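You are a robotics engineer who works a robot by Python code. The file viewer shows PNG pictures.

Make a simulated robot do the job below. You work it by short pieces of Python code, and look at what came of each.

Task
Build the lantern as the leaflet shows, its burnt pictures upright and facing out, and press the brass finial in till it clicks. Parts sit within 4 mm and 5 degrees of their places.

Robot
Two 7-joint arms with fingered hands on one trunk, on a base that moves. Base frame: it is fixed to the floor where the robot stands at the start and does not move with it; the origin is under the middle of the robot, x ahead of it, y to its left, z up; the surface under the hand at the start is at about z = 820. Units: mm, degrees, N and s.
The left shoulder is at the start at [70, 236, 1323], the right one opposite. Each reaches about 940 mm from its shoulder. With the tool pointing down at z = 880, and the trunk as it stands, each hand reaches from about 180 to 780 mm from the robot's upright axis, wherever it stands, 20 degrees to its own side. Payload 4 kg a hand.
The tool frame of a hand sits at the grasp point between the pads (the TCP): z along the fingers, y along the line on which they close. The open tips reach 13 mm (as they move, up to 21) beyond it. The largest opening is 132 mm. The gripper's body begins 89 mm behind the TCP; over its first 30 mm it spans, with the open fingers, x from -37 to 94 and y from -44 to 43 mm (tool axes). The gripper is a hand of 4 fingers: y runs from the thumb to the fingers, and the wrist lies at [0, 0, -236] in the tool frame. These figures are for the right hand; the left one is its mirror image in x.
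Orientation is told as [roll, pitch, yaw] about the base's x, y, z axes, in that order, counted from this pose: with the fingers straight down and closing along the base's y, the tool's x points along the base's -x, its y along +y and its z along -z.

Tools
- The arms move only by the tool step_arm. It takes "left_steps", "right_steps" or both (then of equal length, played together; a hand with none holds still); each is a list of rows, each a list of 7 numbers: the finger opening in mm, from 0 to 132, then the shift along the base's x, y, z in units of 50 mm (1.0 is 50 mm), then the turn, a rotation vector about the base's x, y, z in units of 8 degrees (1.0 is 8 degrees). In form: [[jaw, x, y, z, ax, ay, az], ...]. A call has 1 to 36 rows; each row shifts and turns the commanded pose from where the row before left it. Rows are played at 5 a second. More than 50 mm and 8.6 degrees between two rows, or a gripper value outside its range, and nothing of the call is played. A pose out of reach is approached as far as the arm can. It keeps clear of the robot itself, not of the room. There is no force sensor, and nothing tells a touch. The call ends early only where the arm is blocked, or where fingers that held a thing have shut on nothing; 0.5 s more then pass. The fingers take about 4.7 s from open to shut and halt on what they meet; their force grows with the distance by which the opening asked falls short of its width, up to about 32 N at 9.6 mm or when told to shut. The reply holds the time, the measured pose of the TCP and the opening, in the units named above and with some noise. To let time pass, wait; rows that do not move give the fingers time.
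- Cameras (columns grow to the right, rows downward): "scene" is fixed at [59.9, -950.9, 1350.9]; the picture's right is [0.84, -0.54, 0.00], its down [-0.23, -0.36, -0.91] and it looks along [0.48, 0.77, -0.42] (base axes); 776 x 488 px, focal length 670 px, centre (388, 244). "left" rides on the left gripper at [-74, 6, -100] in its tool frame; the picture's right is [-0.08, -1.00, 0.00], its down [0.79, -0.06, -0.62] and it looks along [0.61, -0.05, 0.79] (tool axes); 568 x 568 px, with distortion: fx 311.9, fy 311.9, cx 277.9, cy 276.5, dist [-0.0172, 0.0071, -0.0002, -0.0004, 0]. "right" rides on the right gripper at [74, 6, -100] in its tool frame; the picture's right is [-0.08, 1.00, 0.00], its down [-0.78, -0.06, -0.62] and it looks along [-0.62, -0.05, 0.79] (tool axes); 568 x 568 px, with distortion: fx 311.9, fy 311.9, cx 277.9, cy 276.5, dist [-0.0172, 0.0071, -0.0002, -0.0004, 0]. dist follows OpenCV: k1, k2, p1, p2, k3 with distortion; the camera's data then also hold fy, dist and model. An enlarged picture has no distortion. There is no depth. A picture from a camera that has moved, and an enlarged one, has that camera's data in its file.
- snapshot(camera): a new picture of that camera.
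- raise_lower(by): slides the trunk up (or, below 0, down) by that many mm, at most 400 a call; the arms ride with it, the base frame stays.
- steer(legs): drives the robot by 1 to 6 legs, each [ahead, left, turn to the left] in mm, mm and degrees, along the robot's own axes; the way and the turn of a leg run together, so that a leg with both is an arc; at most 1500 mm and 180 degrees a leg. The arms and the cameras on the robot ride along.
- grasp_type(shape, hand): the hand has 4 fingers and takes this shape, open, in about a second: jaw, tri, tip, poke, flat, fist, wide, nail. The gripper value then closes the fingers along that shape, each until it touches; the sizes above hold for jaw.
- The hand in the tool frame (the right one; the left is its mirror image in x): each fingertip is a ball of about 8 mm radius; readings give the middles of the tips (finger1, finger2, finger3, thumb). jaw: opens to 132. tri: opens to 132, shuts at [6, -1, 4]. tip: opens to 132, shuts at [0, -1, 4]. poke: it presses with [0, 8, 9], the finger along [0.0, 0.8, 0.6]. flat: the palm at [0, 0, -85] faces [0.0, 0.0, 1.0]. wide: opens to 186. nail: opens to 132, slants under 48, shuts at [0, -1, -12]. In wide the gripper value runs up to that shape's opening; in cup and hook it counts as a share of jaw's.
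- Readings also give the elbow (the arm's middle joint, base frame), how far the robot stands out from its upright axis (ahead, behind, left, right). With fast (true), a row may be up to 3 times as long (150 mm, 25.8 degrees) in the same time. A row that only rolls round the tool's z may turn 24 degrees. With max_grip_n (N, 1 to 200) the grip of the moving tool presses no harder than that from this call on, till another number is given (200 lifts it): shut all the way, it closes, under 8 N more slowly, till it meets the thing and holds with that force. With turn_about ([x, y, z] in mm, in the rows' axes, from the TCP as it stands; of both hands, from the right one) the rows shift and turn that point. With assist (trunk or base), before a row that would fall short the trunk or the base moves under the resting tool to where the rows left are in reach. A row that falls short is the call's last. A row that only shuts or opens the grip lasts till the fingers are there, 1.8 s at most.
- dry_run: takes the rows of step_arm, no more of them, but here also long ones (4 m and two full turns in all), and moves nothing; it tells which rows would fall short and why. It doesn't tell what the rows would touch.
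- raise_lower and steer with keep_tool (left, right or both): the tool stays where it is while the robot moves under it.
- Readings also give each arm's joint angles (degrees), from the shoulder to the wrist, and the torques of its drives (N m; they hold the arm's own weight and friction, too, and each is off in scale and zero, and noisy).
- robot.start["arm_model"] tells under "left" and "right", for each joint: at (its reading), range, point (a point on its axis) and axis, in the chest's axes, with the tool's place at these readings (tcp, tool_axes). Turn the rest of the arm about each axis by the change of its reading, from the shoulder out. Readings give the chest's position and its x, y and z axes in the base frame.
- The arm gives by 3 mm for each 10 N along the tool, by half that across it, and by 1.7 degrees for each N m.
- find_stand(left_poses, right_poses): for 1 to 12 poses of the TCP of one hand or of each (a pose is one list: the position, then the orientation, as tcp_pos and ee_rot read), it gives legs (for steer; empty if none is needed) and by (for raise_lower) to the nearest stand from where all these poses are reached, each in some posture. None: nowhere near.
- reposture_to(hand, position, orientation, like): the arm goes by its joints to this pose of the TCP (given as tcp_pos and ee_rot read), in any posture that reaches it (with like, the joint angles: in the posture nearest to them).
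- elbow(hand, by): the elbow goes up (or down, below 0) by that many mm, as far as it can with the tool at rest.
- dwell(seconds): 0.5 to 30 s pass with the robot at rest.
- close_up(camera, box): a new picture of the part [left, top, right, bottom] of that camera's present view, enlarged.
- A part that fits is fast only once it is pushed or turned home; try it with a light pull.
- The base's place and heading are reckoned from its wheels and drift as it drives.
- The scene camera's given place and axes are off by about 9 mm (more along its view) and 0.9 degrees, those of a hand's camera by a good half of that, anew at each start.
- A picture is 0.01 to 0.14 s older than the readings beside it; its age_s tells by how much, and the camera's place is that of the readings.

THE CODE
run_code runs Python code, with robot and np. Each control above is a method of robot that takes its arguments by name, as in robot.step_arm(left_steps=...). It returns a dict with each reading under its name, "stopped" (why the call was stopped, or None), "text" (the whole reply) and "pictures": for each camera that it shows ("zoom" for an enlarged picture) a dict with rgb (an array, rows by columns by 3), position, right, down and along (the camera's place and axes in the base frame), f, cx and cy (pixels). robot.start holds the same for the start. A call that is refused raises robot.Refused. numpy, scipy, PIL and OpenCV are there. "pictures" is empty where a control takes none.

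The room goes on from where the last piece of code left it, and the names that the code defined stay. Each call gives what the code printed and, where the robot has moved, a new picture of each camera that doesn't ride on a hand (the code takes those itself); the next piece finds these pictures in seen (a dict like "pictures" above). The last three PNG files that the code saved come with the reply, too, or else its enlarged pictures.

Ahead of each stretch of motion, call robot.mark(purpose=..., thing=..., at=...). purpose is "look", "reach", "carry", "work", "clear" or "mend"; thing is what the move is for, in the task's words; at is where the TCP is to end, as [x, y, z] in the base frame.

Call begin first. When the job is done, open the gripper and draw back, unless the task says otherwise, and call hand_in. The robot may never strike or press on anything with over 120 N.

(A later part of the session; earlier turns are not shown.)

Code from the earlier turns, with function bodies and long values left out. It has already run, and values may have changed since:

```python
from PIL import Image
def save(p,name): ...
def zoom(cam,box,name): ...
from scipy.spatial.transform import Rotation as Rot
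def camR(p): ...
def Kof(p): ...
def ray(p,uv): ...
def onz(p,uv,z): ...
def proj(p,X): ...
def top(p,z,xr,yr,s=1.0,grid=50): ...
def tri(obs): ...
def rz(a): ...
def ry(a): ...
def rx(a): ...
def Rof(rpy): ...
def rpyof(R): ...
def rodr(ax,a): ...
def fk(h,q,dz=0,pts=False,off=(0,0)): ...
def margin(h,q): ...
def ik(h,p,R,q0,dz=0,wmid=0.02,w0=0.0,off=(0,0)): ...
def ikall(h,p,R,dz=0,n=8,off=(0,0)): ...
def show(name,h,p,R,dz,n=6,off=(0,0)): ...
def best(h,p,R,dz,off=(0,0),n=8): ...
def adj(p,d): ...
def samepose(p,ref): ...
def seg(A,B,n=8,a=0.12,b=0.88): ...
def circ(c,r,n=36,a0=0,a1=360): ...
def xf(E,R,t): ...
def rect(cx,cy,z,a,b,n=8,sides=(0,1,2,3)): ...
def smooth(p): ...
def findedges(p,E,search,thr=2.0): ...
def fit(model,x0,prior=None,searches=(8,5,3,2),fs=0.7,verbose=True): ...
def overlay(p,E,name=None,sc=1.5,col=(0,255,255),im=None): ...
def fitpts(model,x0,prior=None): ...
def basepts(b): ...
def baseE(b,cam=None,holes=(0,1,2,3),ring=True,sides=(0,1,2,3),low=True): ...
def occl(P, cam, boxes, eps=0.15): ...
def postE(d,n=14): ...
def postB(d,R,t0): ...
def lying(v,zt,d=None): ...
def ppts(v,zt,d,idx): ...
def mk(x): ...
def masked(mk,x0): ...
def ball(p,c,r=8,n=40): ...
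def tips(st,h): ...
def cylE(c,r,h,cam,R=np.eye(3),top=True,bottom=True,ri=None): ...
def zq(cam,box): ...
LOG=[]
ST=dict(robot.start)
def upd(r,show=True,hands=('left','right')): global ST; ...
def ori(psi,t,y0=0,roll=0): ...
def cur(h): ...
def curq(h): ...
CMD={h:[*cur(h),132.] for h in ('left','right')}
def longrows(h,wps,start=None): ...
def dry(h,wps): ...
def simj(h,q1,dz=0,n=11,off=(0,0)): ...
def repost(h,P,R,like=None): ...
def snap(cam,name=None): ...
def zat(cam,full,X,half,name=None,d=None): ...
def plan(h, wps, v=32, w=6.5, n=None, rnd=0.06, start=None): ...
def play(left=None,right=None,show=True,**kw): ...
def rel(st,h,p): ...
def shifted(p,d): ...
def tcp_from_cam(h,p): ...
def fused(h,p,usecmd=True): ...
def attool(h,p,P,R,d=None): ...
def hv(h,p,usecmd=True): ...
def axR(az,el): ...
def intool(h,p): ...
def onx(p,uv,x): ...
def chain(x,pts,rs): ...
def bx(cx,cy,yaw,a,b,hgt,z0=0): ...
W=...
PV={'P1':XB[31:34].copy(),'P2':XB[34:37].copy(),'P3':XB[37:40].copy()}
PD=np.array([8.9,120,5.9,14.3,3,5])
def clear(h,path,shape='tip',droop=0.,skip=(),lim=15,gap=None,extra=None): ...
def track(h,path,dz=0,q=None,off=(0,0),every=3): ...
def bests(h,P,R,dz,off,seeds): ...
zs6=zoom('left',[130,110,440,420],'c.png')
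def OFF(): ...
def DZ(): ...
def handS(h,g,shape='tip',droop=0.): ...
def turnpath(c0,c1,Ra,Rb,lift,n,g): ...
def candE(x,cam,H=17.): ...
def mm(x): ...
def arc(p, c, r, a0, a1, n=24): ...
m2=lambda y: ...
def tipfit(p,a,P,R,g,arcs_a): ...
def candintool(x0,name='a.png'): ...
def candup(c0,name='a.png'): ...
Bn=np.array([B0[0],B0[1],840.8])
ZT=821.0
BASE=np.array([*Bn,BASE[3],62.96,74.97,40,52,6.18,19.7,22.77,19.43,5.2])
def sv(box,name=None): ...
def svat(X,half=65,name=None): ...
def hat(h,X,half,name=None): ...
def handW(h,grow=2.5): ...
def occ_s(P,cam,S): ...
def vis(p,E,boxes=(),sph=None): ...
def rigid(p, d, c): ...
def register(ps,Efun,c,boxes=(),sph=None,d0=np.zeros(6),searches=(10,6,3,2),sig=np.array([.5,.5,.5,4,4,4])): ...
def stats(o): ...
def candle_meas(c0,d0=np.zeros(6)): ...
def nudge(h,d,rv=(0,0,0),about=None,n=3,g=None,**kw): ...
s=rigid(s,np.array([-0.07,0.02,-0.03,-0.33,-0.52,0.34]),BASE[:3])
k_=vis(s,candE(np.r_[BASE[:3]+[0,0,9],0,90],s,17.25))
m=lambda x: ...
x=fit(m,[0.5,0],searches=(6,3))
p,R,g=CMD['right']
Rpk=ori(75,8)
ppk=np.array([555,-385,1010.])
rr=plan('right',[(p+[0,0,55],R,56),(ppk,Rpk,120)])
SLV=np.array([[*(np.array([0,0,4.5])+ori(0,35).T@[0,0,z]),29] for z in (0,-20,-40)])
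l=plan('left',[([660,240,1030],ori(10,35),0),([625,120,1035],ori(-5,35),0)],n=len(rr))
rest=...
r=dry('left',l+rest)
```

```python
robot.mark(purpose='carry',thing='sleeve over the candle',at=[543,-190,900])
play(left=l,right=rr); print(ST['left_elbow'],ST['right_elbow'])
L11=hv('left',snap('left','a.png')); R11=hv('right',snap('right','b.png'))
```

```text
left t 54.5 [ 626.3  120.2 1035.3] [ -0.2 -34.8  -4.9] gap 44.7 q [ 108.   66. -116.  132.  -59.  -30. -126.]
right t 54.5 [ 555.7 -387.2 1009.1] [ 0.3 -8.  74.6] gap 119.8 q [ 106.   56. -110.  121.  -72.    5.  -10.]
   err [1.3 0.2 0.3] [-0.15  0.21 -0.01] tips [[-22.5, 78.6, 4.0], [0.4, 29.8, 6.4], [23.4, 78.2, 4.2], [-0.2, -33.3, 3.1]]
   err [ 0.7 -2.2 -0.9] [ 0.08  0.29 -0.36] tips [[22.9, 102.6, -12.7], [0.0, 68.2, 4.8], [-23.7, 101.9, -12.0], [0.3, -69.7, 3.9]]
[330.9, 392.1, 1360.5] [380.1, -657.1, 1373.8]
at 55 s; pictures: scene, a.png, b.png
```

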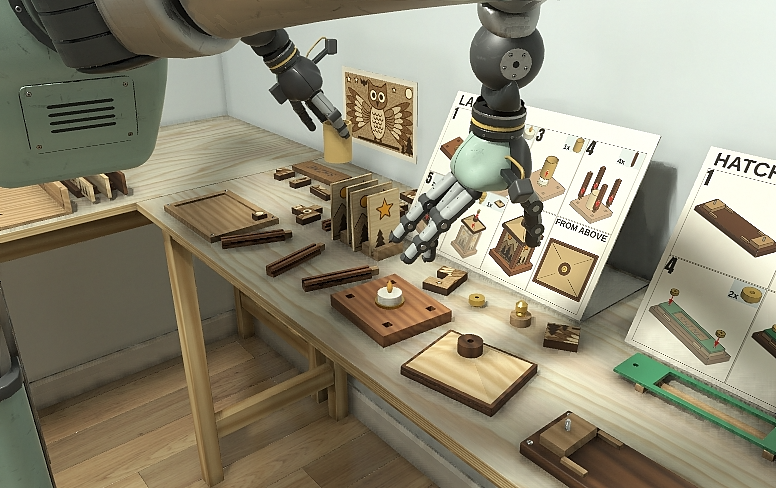

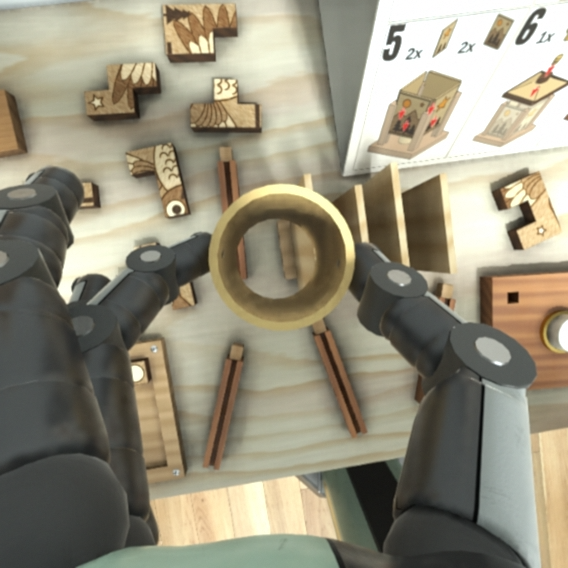

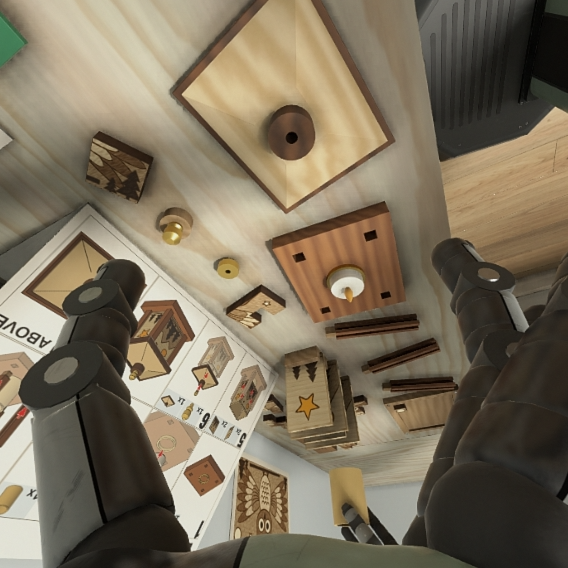

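```python
ST11=ST
LV=[hv('left',zq('left',b)) for b in ([180,280,390,490],[440,250,568,378],[170,130,340,300],[270,130,470,330],[60,0,360,300])]
zs7=zoom('left',[130,110,440,420],'c.png')
RV=[hv('right',zq('right',b)) for b in ([260,190,410,340],[265,340,380,455],[160,0,400,240],[135,185,230,280],[320,295,465,440])]
def postsE(p,names):
    out=[]
    for k in names:
        R,t=lying(PV[k],ZT); E=xf(postE(PD),R,t); out.append(E[~occl(E[:,:3],p['position'],postB(PD,R,t))])
    return np.vstack(out)
CS=[[*BASE[:3]+[0,0,9],24],[*BASE[:3]+[0,0,28],12]]
d11,o=register([L11],lambda p:np.vstack([baseE(BASE,p,ring=False),postsE(p,['P1','P2'])]),BASE[:3],sph=CS,d0=np.array([0,0,0,0,2,0.]),searches=(4,3,2))
d11,o=register(LV[:2],lambda p:np.vstack([baseE(BASE,p,ring=False),postsE(p,['P1','P2'])]),BASE[:3],sph=CS,d0=d11,searches=(4,3,2)); print(d11); stats(o)
e11,o2=register([RV[0],RV[4]],lambda p:np.vstack([baseE(BASE,p,ring=False),postsE(p,['P3','P2'])]),BASE[:3],sph=CS,d0=np.array([0,0,0,0,2,0.]),searches=(6,4,3,2)); print(e11); stats(o2)
LV=[rigid(p,d11,BASE[:3]) for p in LV]; RV=[rigid(p,e11,BASE[:3]) for p in RV]
Image.fromarray(np.hstack([overlay(*o[0],sc=1.2),overlay(*o2[1],sc=1.2)])).save('a.png')
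Image.fromarray(np.vstack([np.hstack([LV[2]['rgb'],LV[3]['rgb']]),np.hstack([RV[1]['rgb'],RV[3]['rgb']])])).save('b.png')
Image.fromarray(np.hstack([zs6['rgb'],zs7['rgb']])).save('c.png')
```

```text
[ 0.1   0.02 -0.03 -1.18  1.7  -0.43]
  n 483 ok 302 med 0.32 inl 0.91
  n 483 ok 53 med 0.15 inl 1.00
[-0.16 -0.11 -0.21  1.74  0.82  1.41]
  n 530 ok 346 med 0.17 inl 0.96
  n 530 ok 380 med 0.18 inl 0.94
at 55 s; pictures: a.png, b.png, c.png
```

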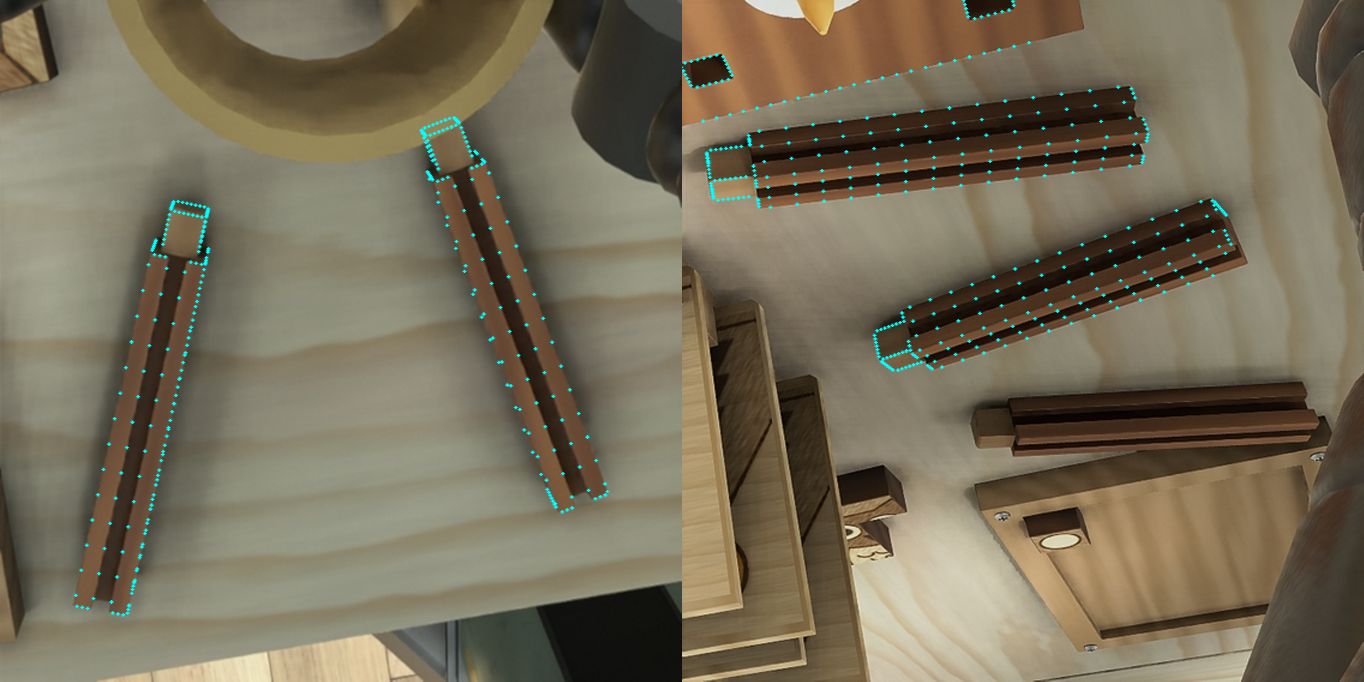

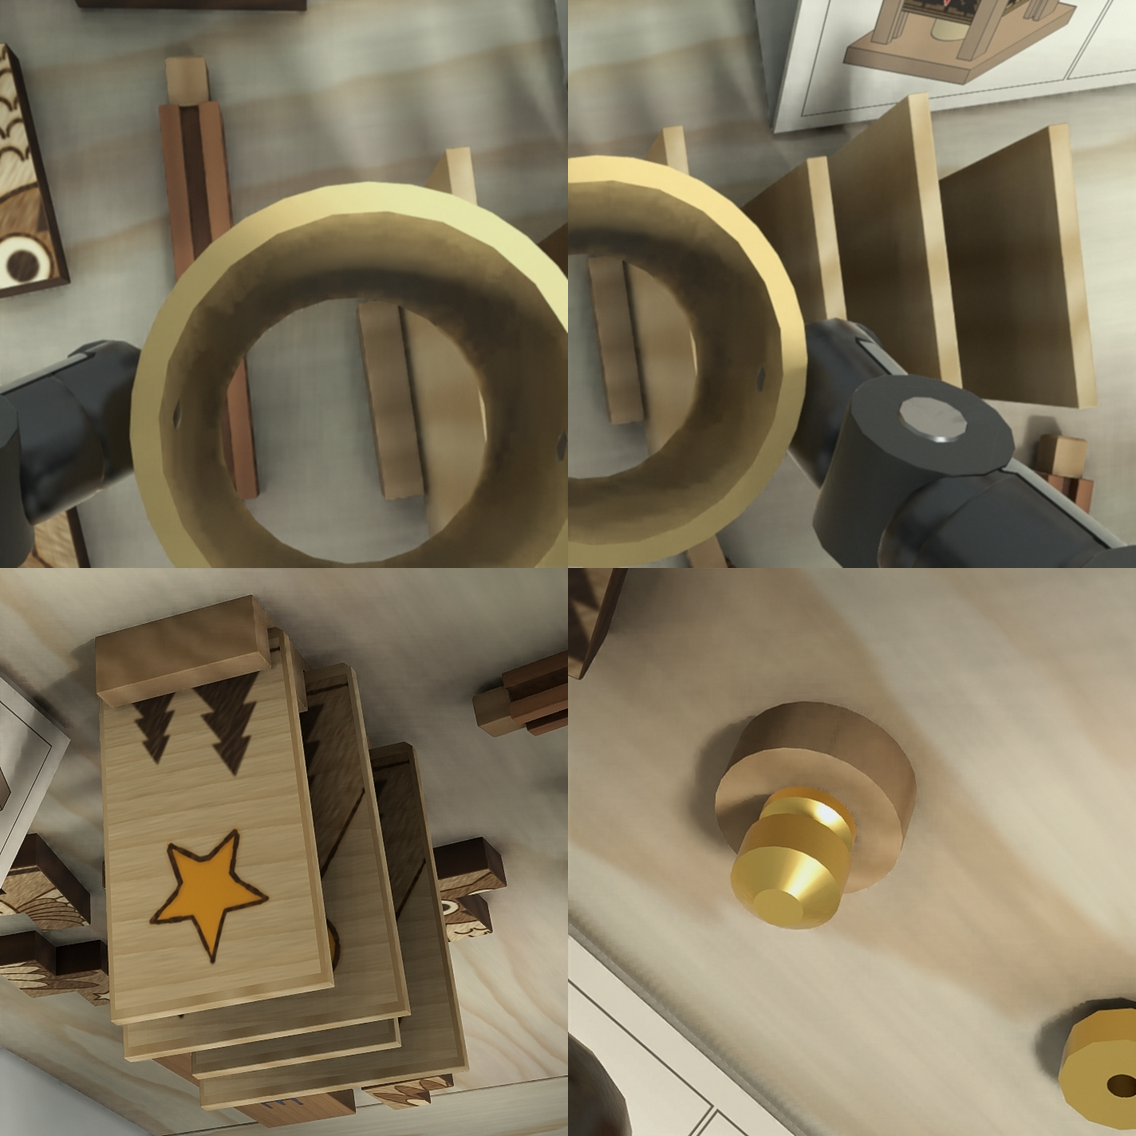

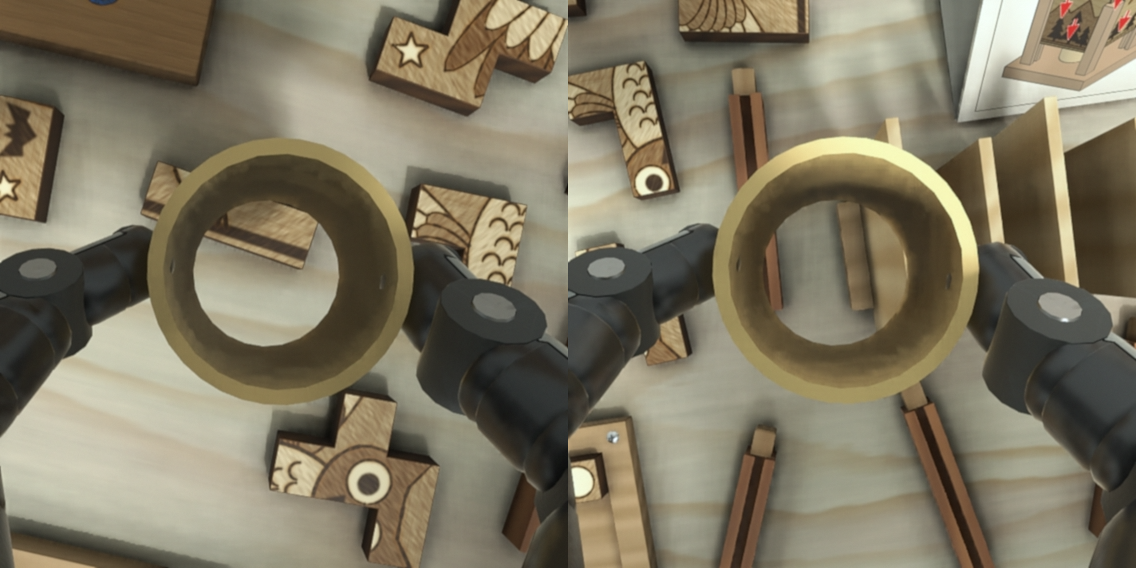

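```python
def rv(v): return Rot.from_rotvec(np.radians(v)).as_matrix()
R35=ori(0,35)
def sleeve_intool(z,x0):
    p=intool('left',z)
    E0=np.vstack([circ((0,0,70),26.33,48),circ((0,0,70),23.15,48),circ((0,0,0),23.15,48)])
    m=lambda x:[(p,xf(E0,R35.T@rv([x[3],x[4],0]),x[:3]))]
    x=fit(m,x0,searches=(12,8,5,3,2)); return x,m(x)[0]
xs,o=sleeve_intool(zs7,np.r_[np.array([0,0,4.5])+R35.T@[2,-1,-55],0,0]); print(xs); overlay(*o,'a.png')
Rsl=R35.T@rv([xs[3],xs[4],0])
Rt=rz(-35)@Rsl.T
WO={'left':np.array([1.0,-1.7,0.4]),'right':np.array([-0.8,-1.7,-0.6])}  # robot frame minus scene-world
pt=BASE[:3]+[0,0,12]+WO['left']-Rt@xs[:3]; print(pt,rpyof(Rt))
l=plan('left',[([595,-70,1035],ori(-25,35),0),(pt+[0,0,65],Rt,0),(pt+[0,0,20],Rt,0)],v=30); l+=plan('left',[(pt,Rt,0)],n=3,start=l[-1])
clear('left',l,droop=1,gap=46,extra=SLV,lim=20,skip=('candle','base')); r=dry('left',l)
```

```text
n 144 ok 143 med px 0.31 inl 0.94
  sd [0.06 0.06 0.07 0.06 0.05]
[30.17  0.28 51.52 -0.39  0.27]
[ 541.09 -189.26  912.68] [  0.48 -35.27 -35.28]
clearance: [(('rack', 'held'), (13.3, 1)), (('table', 'held'), (18.3, 17))]
every row is in reach
at 55 s; pictures: scene, a.png
```

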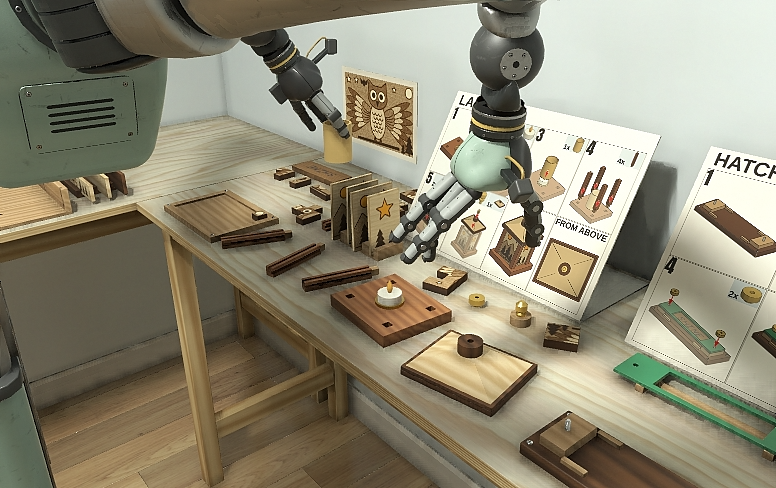

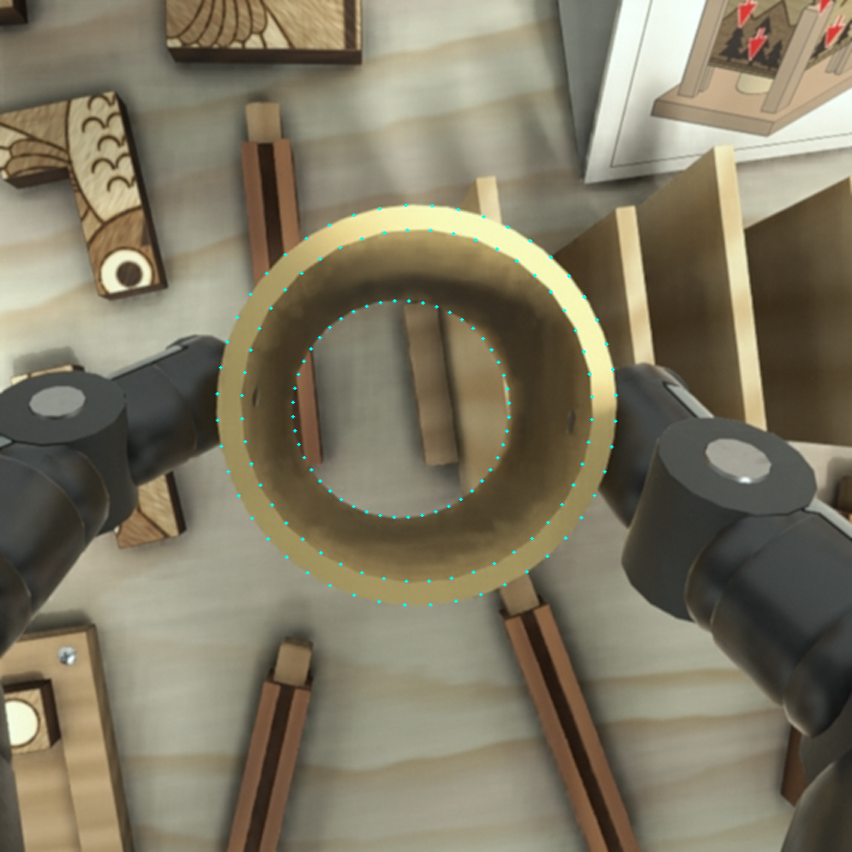

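```python
pt=pt+[0,0,10]
l=plan('left',[([595,-70,1035],ori(-25,35),0),(pt+[0,0,55],Rt,0),(pt,Rt,0)],v=28)
play(left=l); print(ST['left_elbow'])
ES=np.array([-0.07,0.02,-0.03,-0.33,-0.52,0.34])
def sw(box,name=None): return rigid(sv(box,name),ES,Bn)
def toworld(d,P,R): Rd=rv(d[:3]); return Bn+Rd@(P-Bn)+d[3:],Rd@R
def sleeve_meas(h0,dl,dr):
    global xs
    sph=[[*BASE[:3]+[0,0,h0+z],33] for z in (8,25,45,62)]
    z=zq('left',[130,110,440,420]); xs,o=sleeve_intool(z,xs); print('in tool',xs)
    l1=hv('left',zq('left',[90,70,480,460]))
    dl,ol=register([l1],lambda p:baseE(BASE,p,ring=False),Bn,sph=sph,d0=dl); stats(ol)
    r1=hv('right',zq('right',[260,190,430,360])); dr,orr=register([r1],lambda p:baseE(BASE,p,ring=False),Bn,sph=sph,d0=dr); stats(orr); print(dl,dr)
    P,R=toworld(dl,*fused('left',z)); c=P+R@xs[:3]; Rk=R@R35.T@rv([xs[3],xs[4],0]); print('left cam: bottom',c-BASE[:3],'axis deg',np.degrees(Rk[:2,2]))
    s=sw([326,240,456,322]); rp=orr[0][0]; cams=[s,rp]
    ms=[vis(q,cylE(c,26.33,70,q)) for q in cams]
    m=lambda x:[(q,cylE(x[:3],x[5],70,q,rv([x[3],x[4],0]))[k]) for q,k in zip(cams,ms)]
    x=fit(m,np.r_[c,0,0,26.3],searches=(5,3,2)); print('outside cams: bottom',x[:3]-BASE[:3],'axis deg',np.degrees(rv([x[3],x[4],0])[:2,2]),x[5])
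    overlay(*ol[0],'a.png'); overlay(*m(x)[0],'b.png'); overlay(rp,np.vstack([m(x)[1][1],orr[0][1]]),'c.png')
    return (c+x[:3])/2-BASE[:3],dl,dr
off_,dl_,dr_=sleeve_meas(22,d11,e11)
```

```text
left t 58.7 [ 541.7 -190.5  924.6] [  0.5 -35.3 -35.4] gap 45.1 q [  89.   16. -117.  123.  -50.  -48. -121.]
   err [ 0.61 -1.24  1.92] [-0.01 -0.03 -0.11] tips [[-22.5, 78.6, 4.0], [0.3, 31.0, 5.6], [23.4, 78.2, 4.2], [-0.2, -33.3, 3.1]]
[509.8, 154.7, 1302.1]
  n 144 ok 143 med px 0.22 inl 1.00
  sd [0.06 0.05 0.06 0.05 0.05]
in tool [30.17  0.35 51.36 -0.18  0.28]
  n 125 ok 125 med 0.15 inl 1.00
  n 166 ok 166 med 0.12 inl 1.00
[ 0.06  0.   -0.01 -1.9   2.43 -0.89] [-0.12 -0.06 -0.21  1.62  0.94  1.17]
left cam: bottom [-0.77 -0.18 22.46] axis deg [-0.12 -0.22]
  n 53 ok 53 med px 0.15 inl 0.98
  n 71 ok 71 med px 0.11 inl 1.00
  sd [0.07 0.1  0.07 0.08 0.08 0.03]
outside cams: bottom [-0.59  0.03 22.08] axis deg [-0.17  0.01] 26.481993155006773
at 59 s; pictures: scene, a.png, b.png, c.png
```

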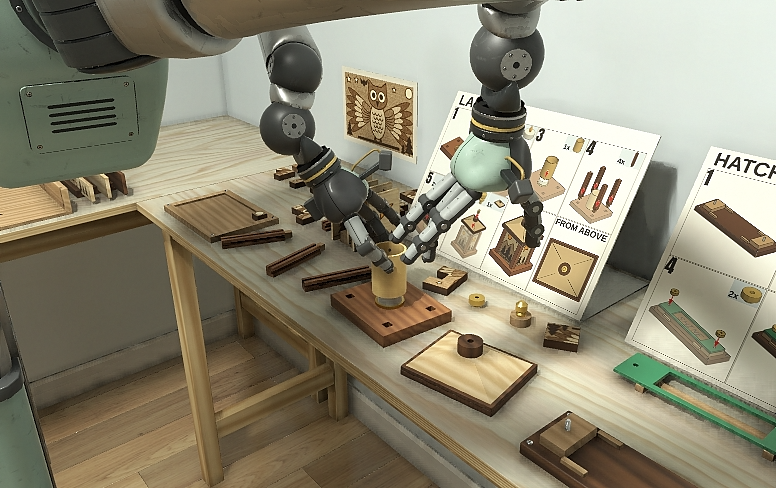

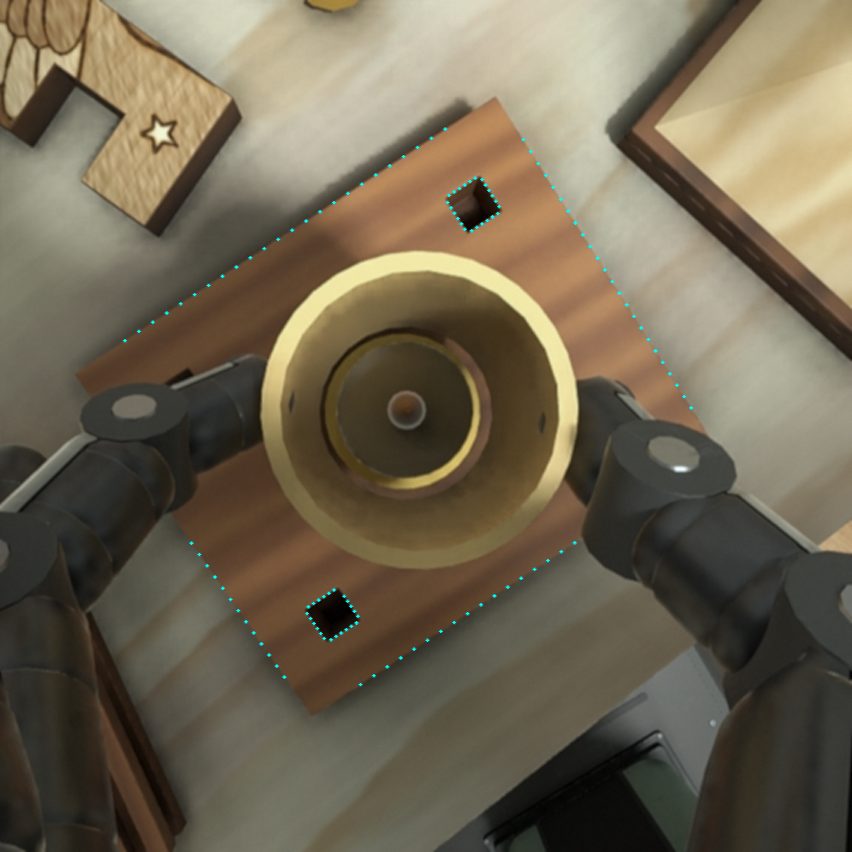

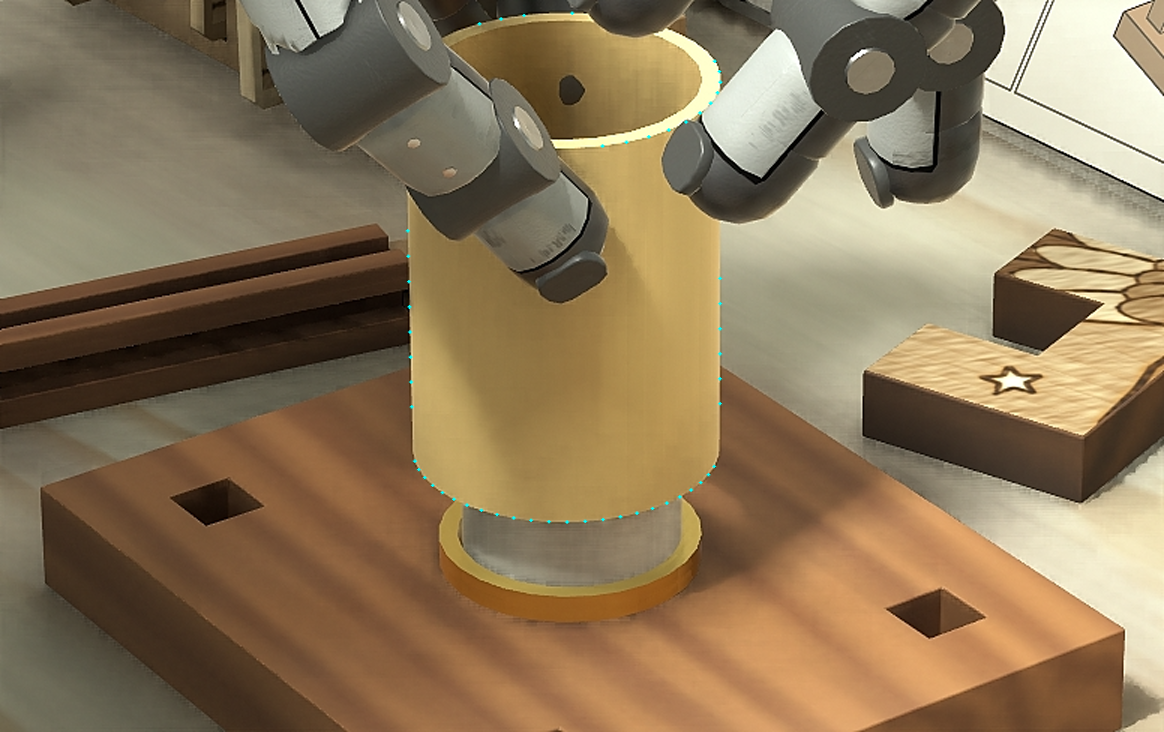

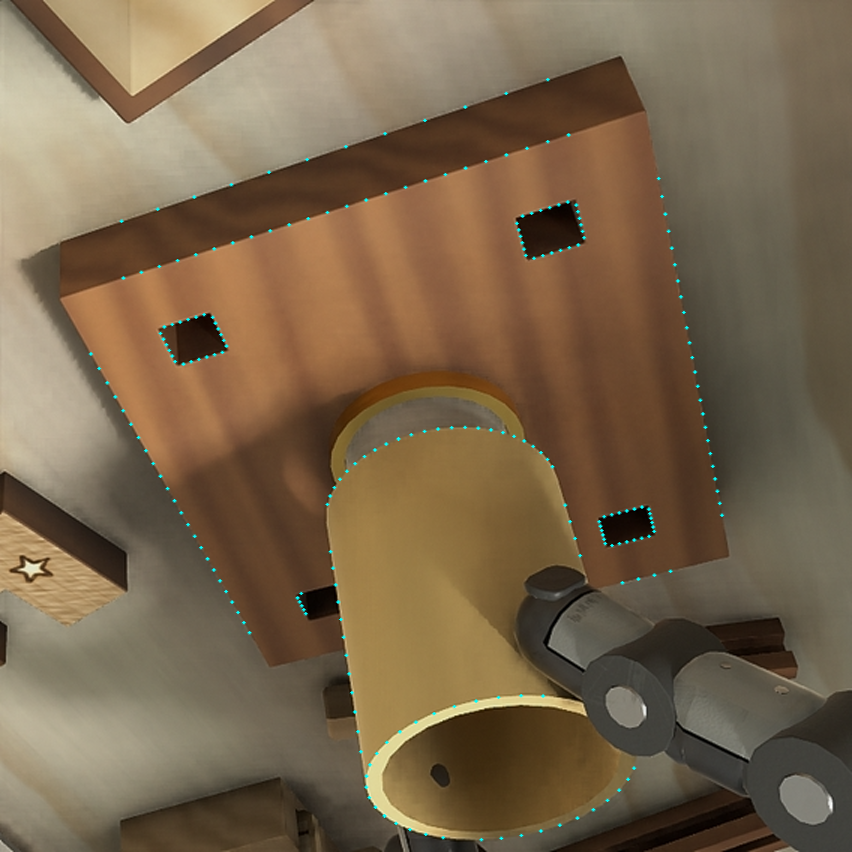

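```python
nudge('left',[0.68,0.07,-15.5],n=4)
off_,dl_,dr_=sleeve_meas(7,dl_,dr_)
if np.hypot(*off_[:2])<0.35:
    nudge('left',[-off_[0],-off_[1],-off_[2]+0.1],n=4)
    off_,dl_,dr_=sleeve_meas(0,dl_,dr_)
```

```text
left t 59.8 [ 542.2 -189.6  907.2] [  0.5 -35.3 -35.4] gap 45.1 q [  87.   17. -119.  122.  -46.  -49. -125.]
   err [ 0.43 -0.41  0.02] [-0.01 -0.03 -0.11] tips [[-22.5, 78.6, 4.0], [0.3, 31.0, 5.6], [23.4, 78.2, 4.2], [-0.2, -33.3, 3.1]]
  n 144 ok 144 med px 0.25 inl 0.93
  sd [0.06 0.05 0.07 0.05 0.06]
in tool [30.24  0.43 51.33 -0.1   0.35]
  n 132 ok 130 med 0.13 inl 0.99
  n 154 ok 154 med 0.13 inl 0.99
[ 0.   -0.07 -0.03 -1.84  2.76 -0.4 ] [-0.15 -0.06 -0.19  1.5   1.01  1.19]
left cam: bottom [0.29 0.52 6.91] axis deg [-0.19 -0.26]
  n 59 ok 59 med px 0.16 inl 0.98
  n 73 ok 73 med px 0.08 inl 1.00
  sd [0.07 0.1  0.07 0.07 0.08 0.03]
outside cams: bottom [0.45 0.51 6.53] axis deg [-0.15 -0.02] 26.458417476795315
at 60 s; pictures: scene, a.png, b.png, c.png
```

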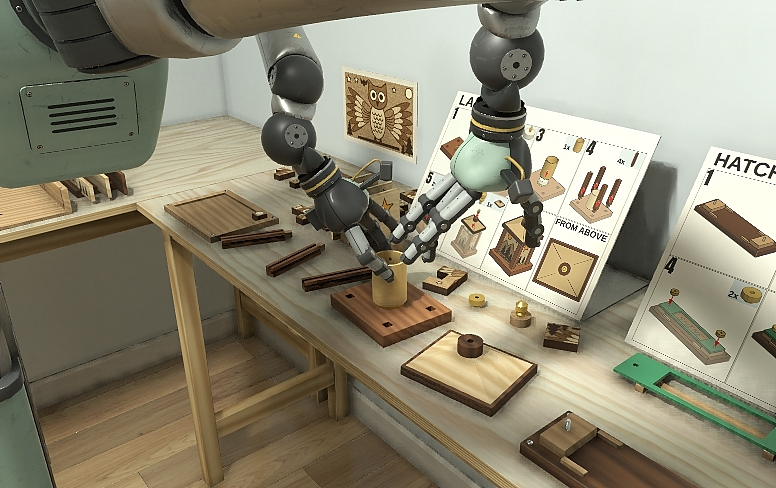

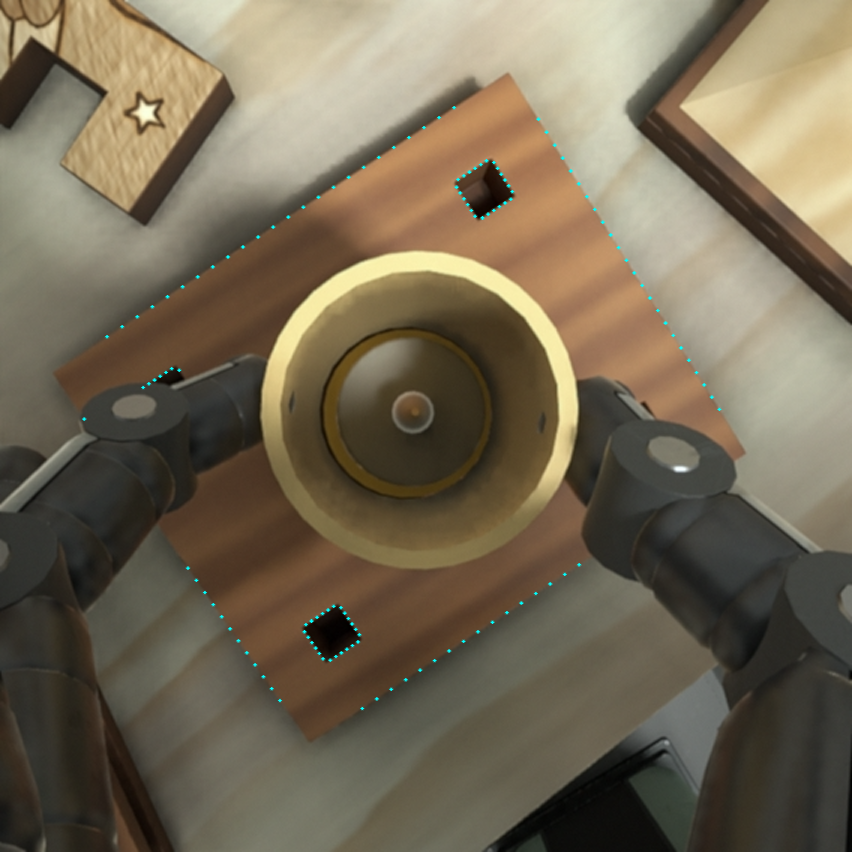

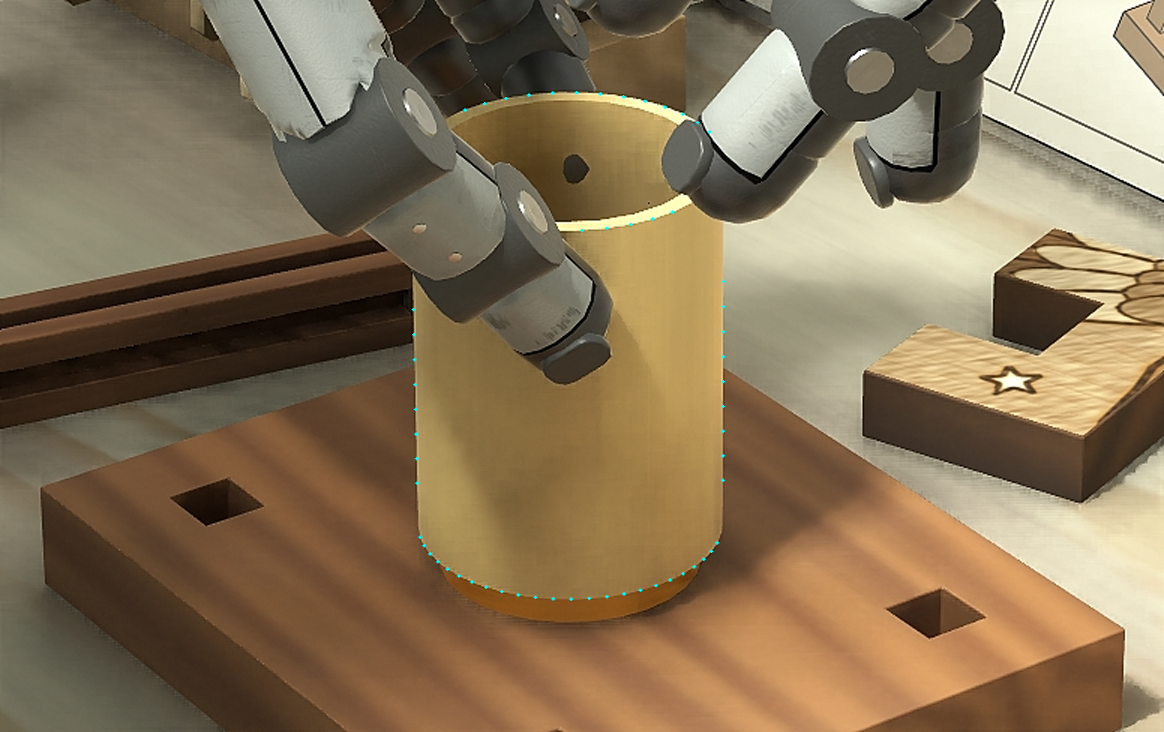

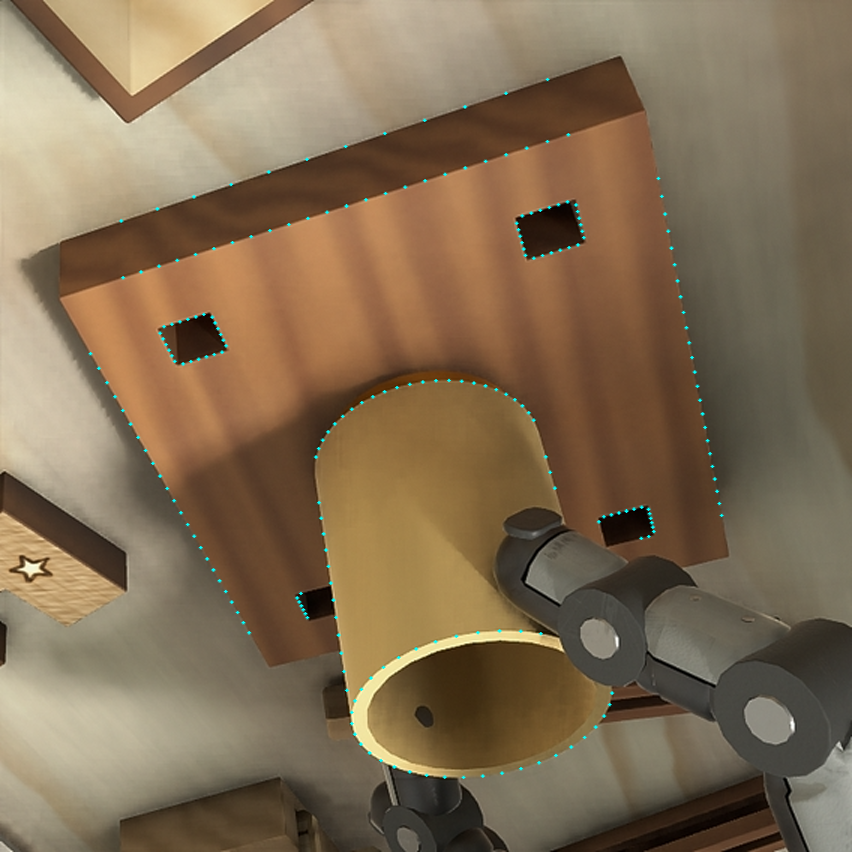

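```python
nudge('left',[-0.37,-0.51,-0.6],n=1)
off_,dl_,dr_=sleeve_meas(6,dl_,dr_)
if np.hypot(*off_[:2])<0.35:
    nudge('left',[-off_[0],-off_[1],-off_[2]+0.1],n=4)
    off_,dl_,dr_=sleeve_meas(0,dl_,dr_)
```

```text
left t 60.3 [ 543.4 -188.4  907.2] [  0.6 -35.3 -35.3] gap 45.1 q [  87.   17. -119.  121.  -46.  -49. -125.]
   err [2.   1.3  0.62] [ 0.06 -0.08  0.05] tips [[-22.5, 78.6, 4.0], [0.3, 31.0, 5.6], [23.4, 78.2, 4.2], [-0.2, -33.3, 3.1]]
  n 144 ok 143 med px 0.25 inl 0.93
  sd [0.06 0.05 0.07 0.05 0.06]
in tool [30.19  0.36 51.37 -0.16  0.29]
  n 127 ok 127 med 0.12 inl 1.00
  n 158 ok 158 med 0.12 inl 0.99
[-0.05 -0.03 -0.04 -1.67  2.21 -0.88] [-0.15 -0.06 -0.19  1.52  1.02  1.2 ]
left cam: bottom [0.77 0.28 6.06] axis deg [-0.19 -0.14]
  n 57 ok 57 med px 0.15 inl 1.00
  n 72 ok 72 med px 0.10 inl 1.00
  sd [0.07 0.1  0.07 0.08 0.09 0.03]
outside cams: bottom [0.94 0.33 5.71] axis deg [-0.18  0.03] 26.46809233531646
at 60 s; pictures: scene, a.png, b.png, c.png
```

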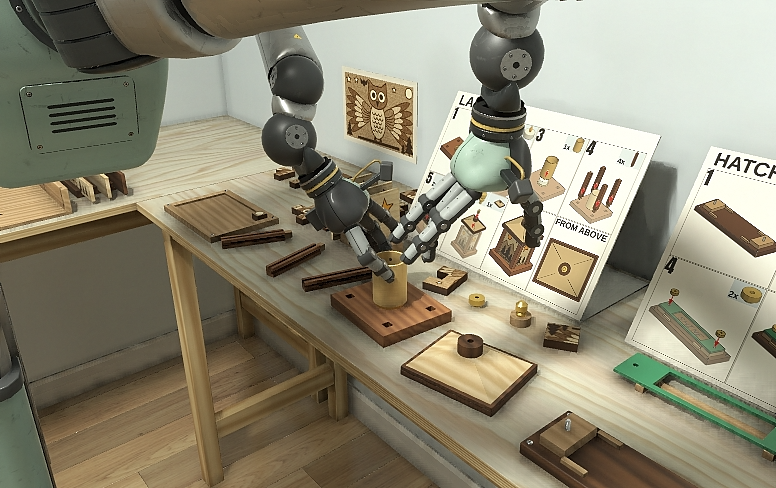

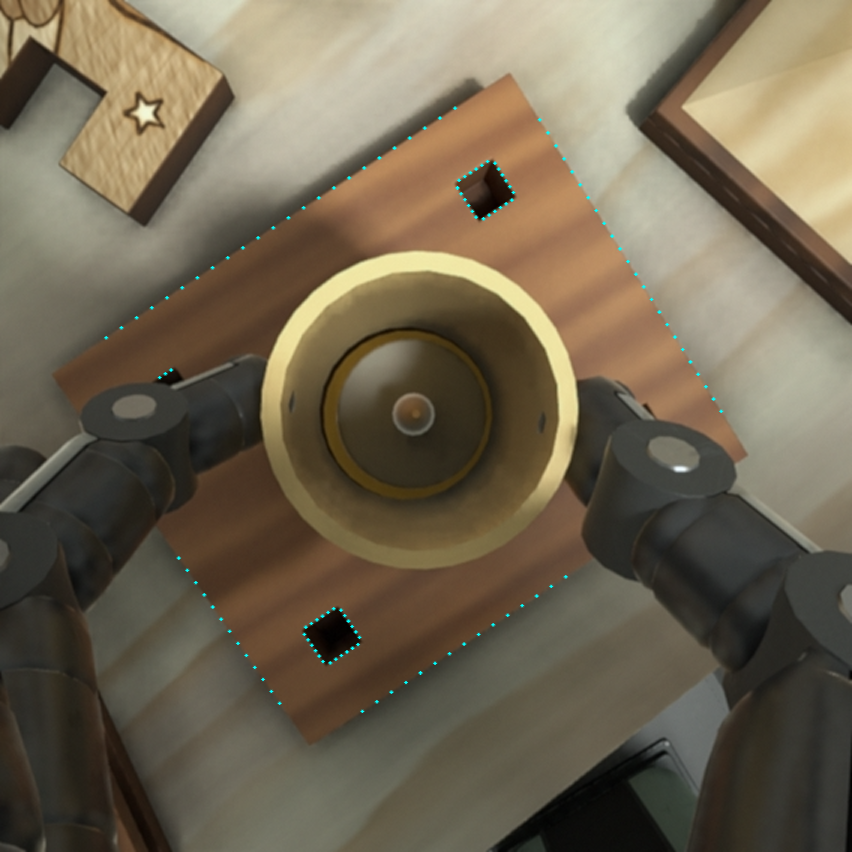

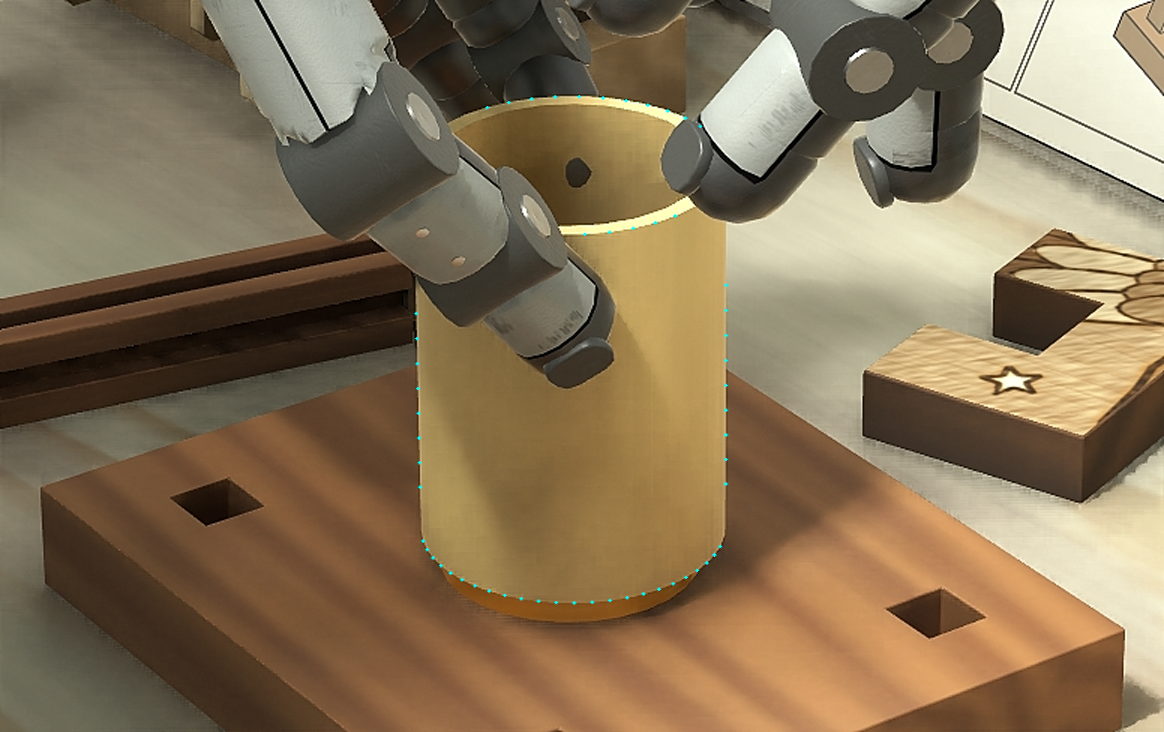

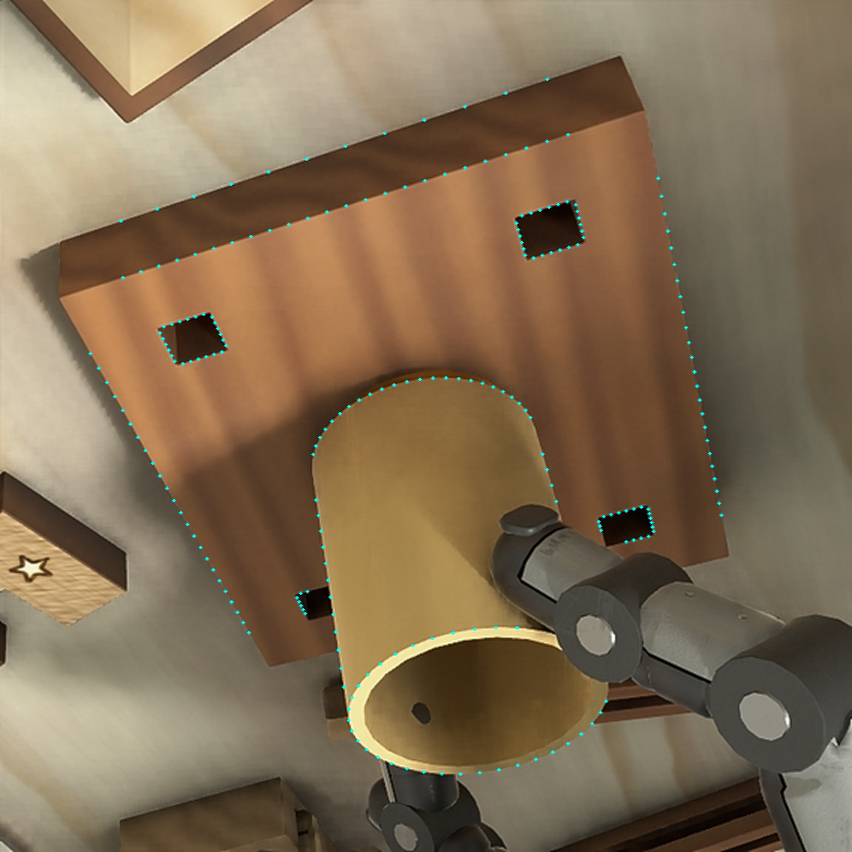

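```python
p,R,g=CMD['left']; q=p+[-0.85,-0.3,0.2]
r=play(left=[(q,R,g)]*3); print(ST['chest position'],[ (l['t'],l['chest position'],l['left_joint angles']) for l in LOG[-4:]])
off_,dl_,dr_=sleeve_meas(6,dl_,dr_)
```

```text
left t 61.0 [ 541.  -190.1  906.3] [  0.5 -35.3 -35.4] gap 45.1 q [  87.   16. -119.  122.  -46.  -49. -125.]
   err [ 0.45 -0.1  -0.48] [-0.01 -0.03 -0.11] tips [[-22.5, 78.6, 4.0], [0.3, 31.0, 5.6], [23.4, 78.2, 4.2], [-0.2, -33.3, 3.1]]
[104.7, -150.4, 1324.5] [(58.7, [104.7, -150.4, 1324.5], [88.9, 16.5, -117.1, 123.2, -49.5, -47.9, -121.1]), (59.8, [104.7, -150.4, 1324.5], [87.2, 16.7, -118.6, 121.6, -45.9, -48.9, -124.6]), (60.3, [104.6, -150.3, 1324.5], [87.1, 16.6, -118.7, 121.4, -45.7, -48.9, -124.9]), (61.0, [104.7, -150.4, 1324.5], [87.0, 16.5, -118.6, 121.5, -45.9, -49.1, -124.6])]
  n 144 ok 132 med px 0.25 inl 0.91
  sd [0.07 0.07 0.07 0.07 0.07]
in tool [30.54  0.38 51.14 -0.14  0.66]
  n 133 ok 132 med 0.13 inl 1.00
  n 151 ok 151 med 0.12 inl 0.99
[-0.02 -0.09 -0.01 -1.23  2.42 -0.57] [-0.14 -0.07 -0.2   1.57  0.99  1.19]
left cam: bottom [-0.71 -0.14  6.03] axis deg [ 0.05 -0.39]
  n 59 ok 59 med px 0.13 inl 0.98
  n 73 ok 73 med px 0.09 inl 1.00
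  sd [0.07 0.1  0.07 0.07 0.08 0.03]
outside cams: bottom [-0.15 -0.36  5.65] axis deg [-0.19 -0.  ] 26.465747344147548
at 61 s; pictures: scene, a.png, b.png, c.png
```

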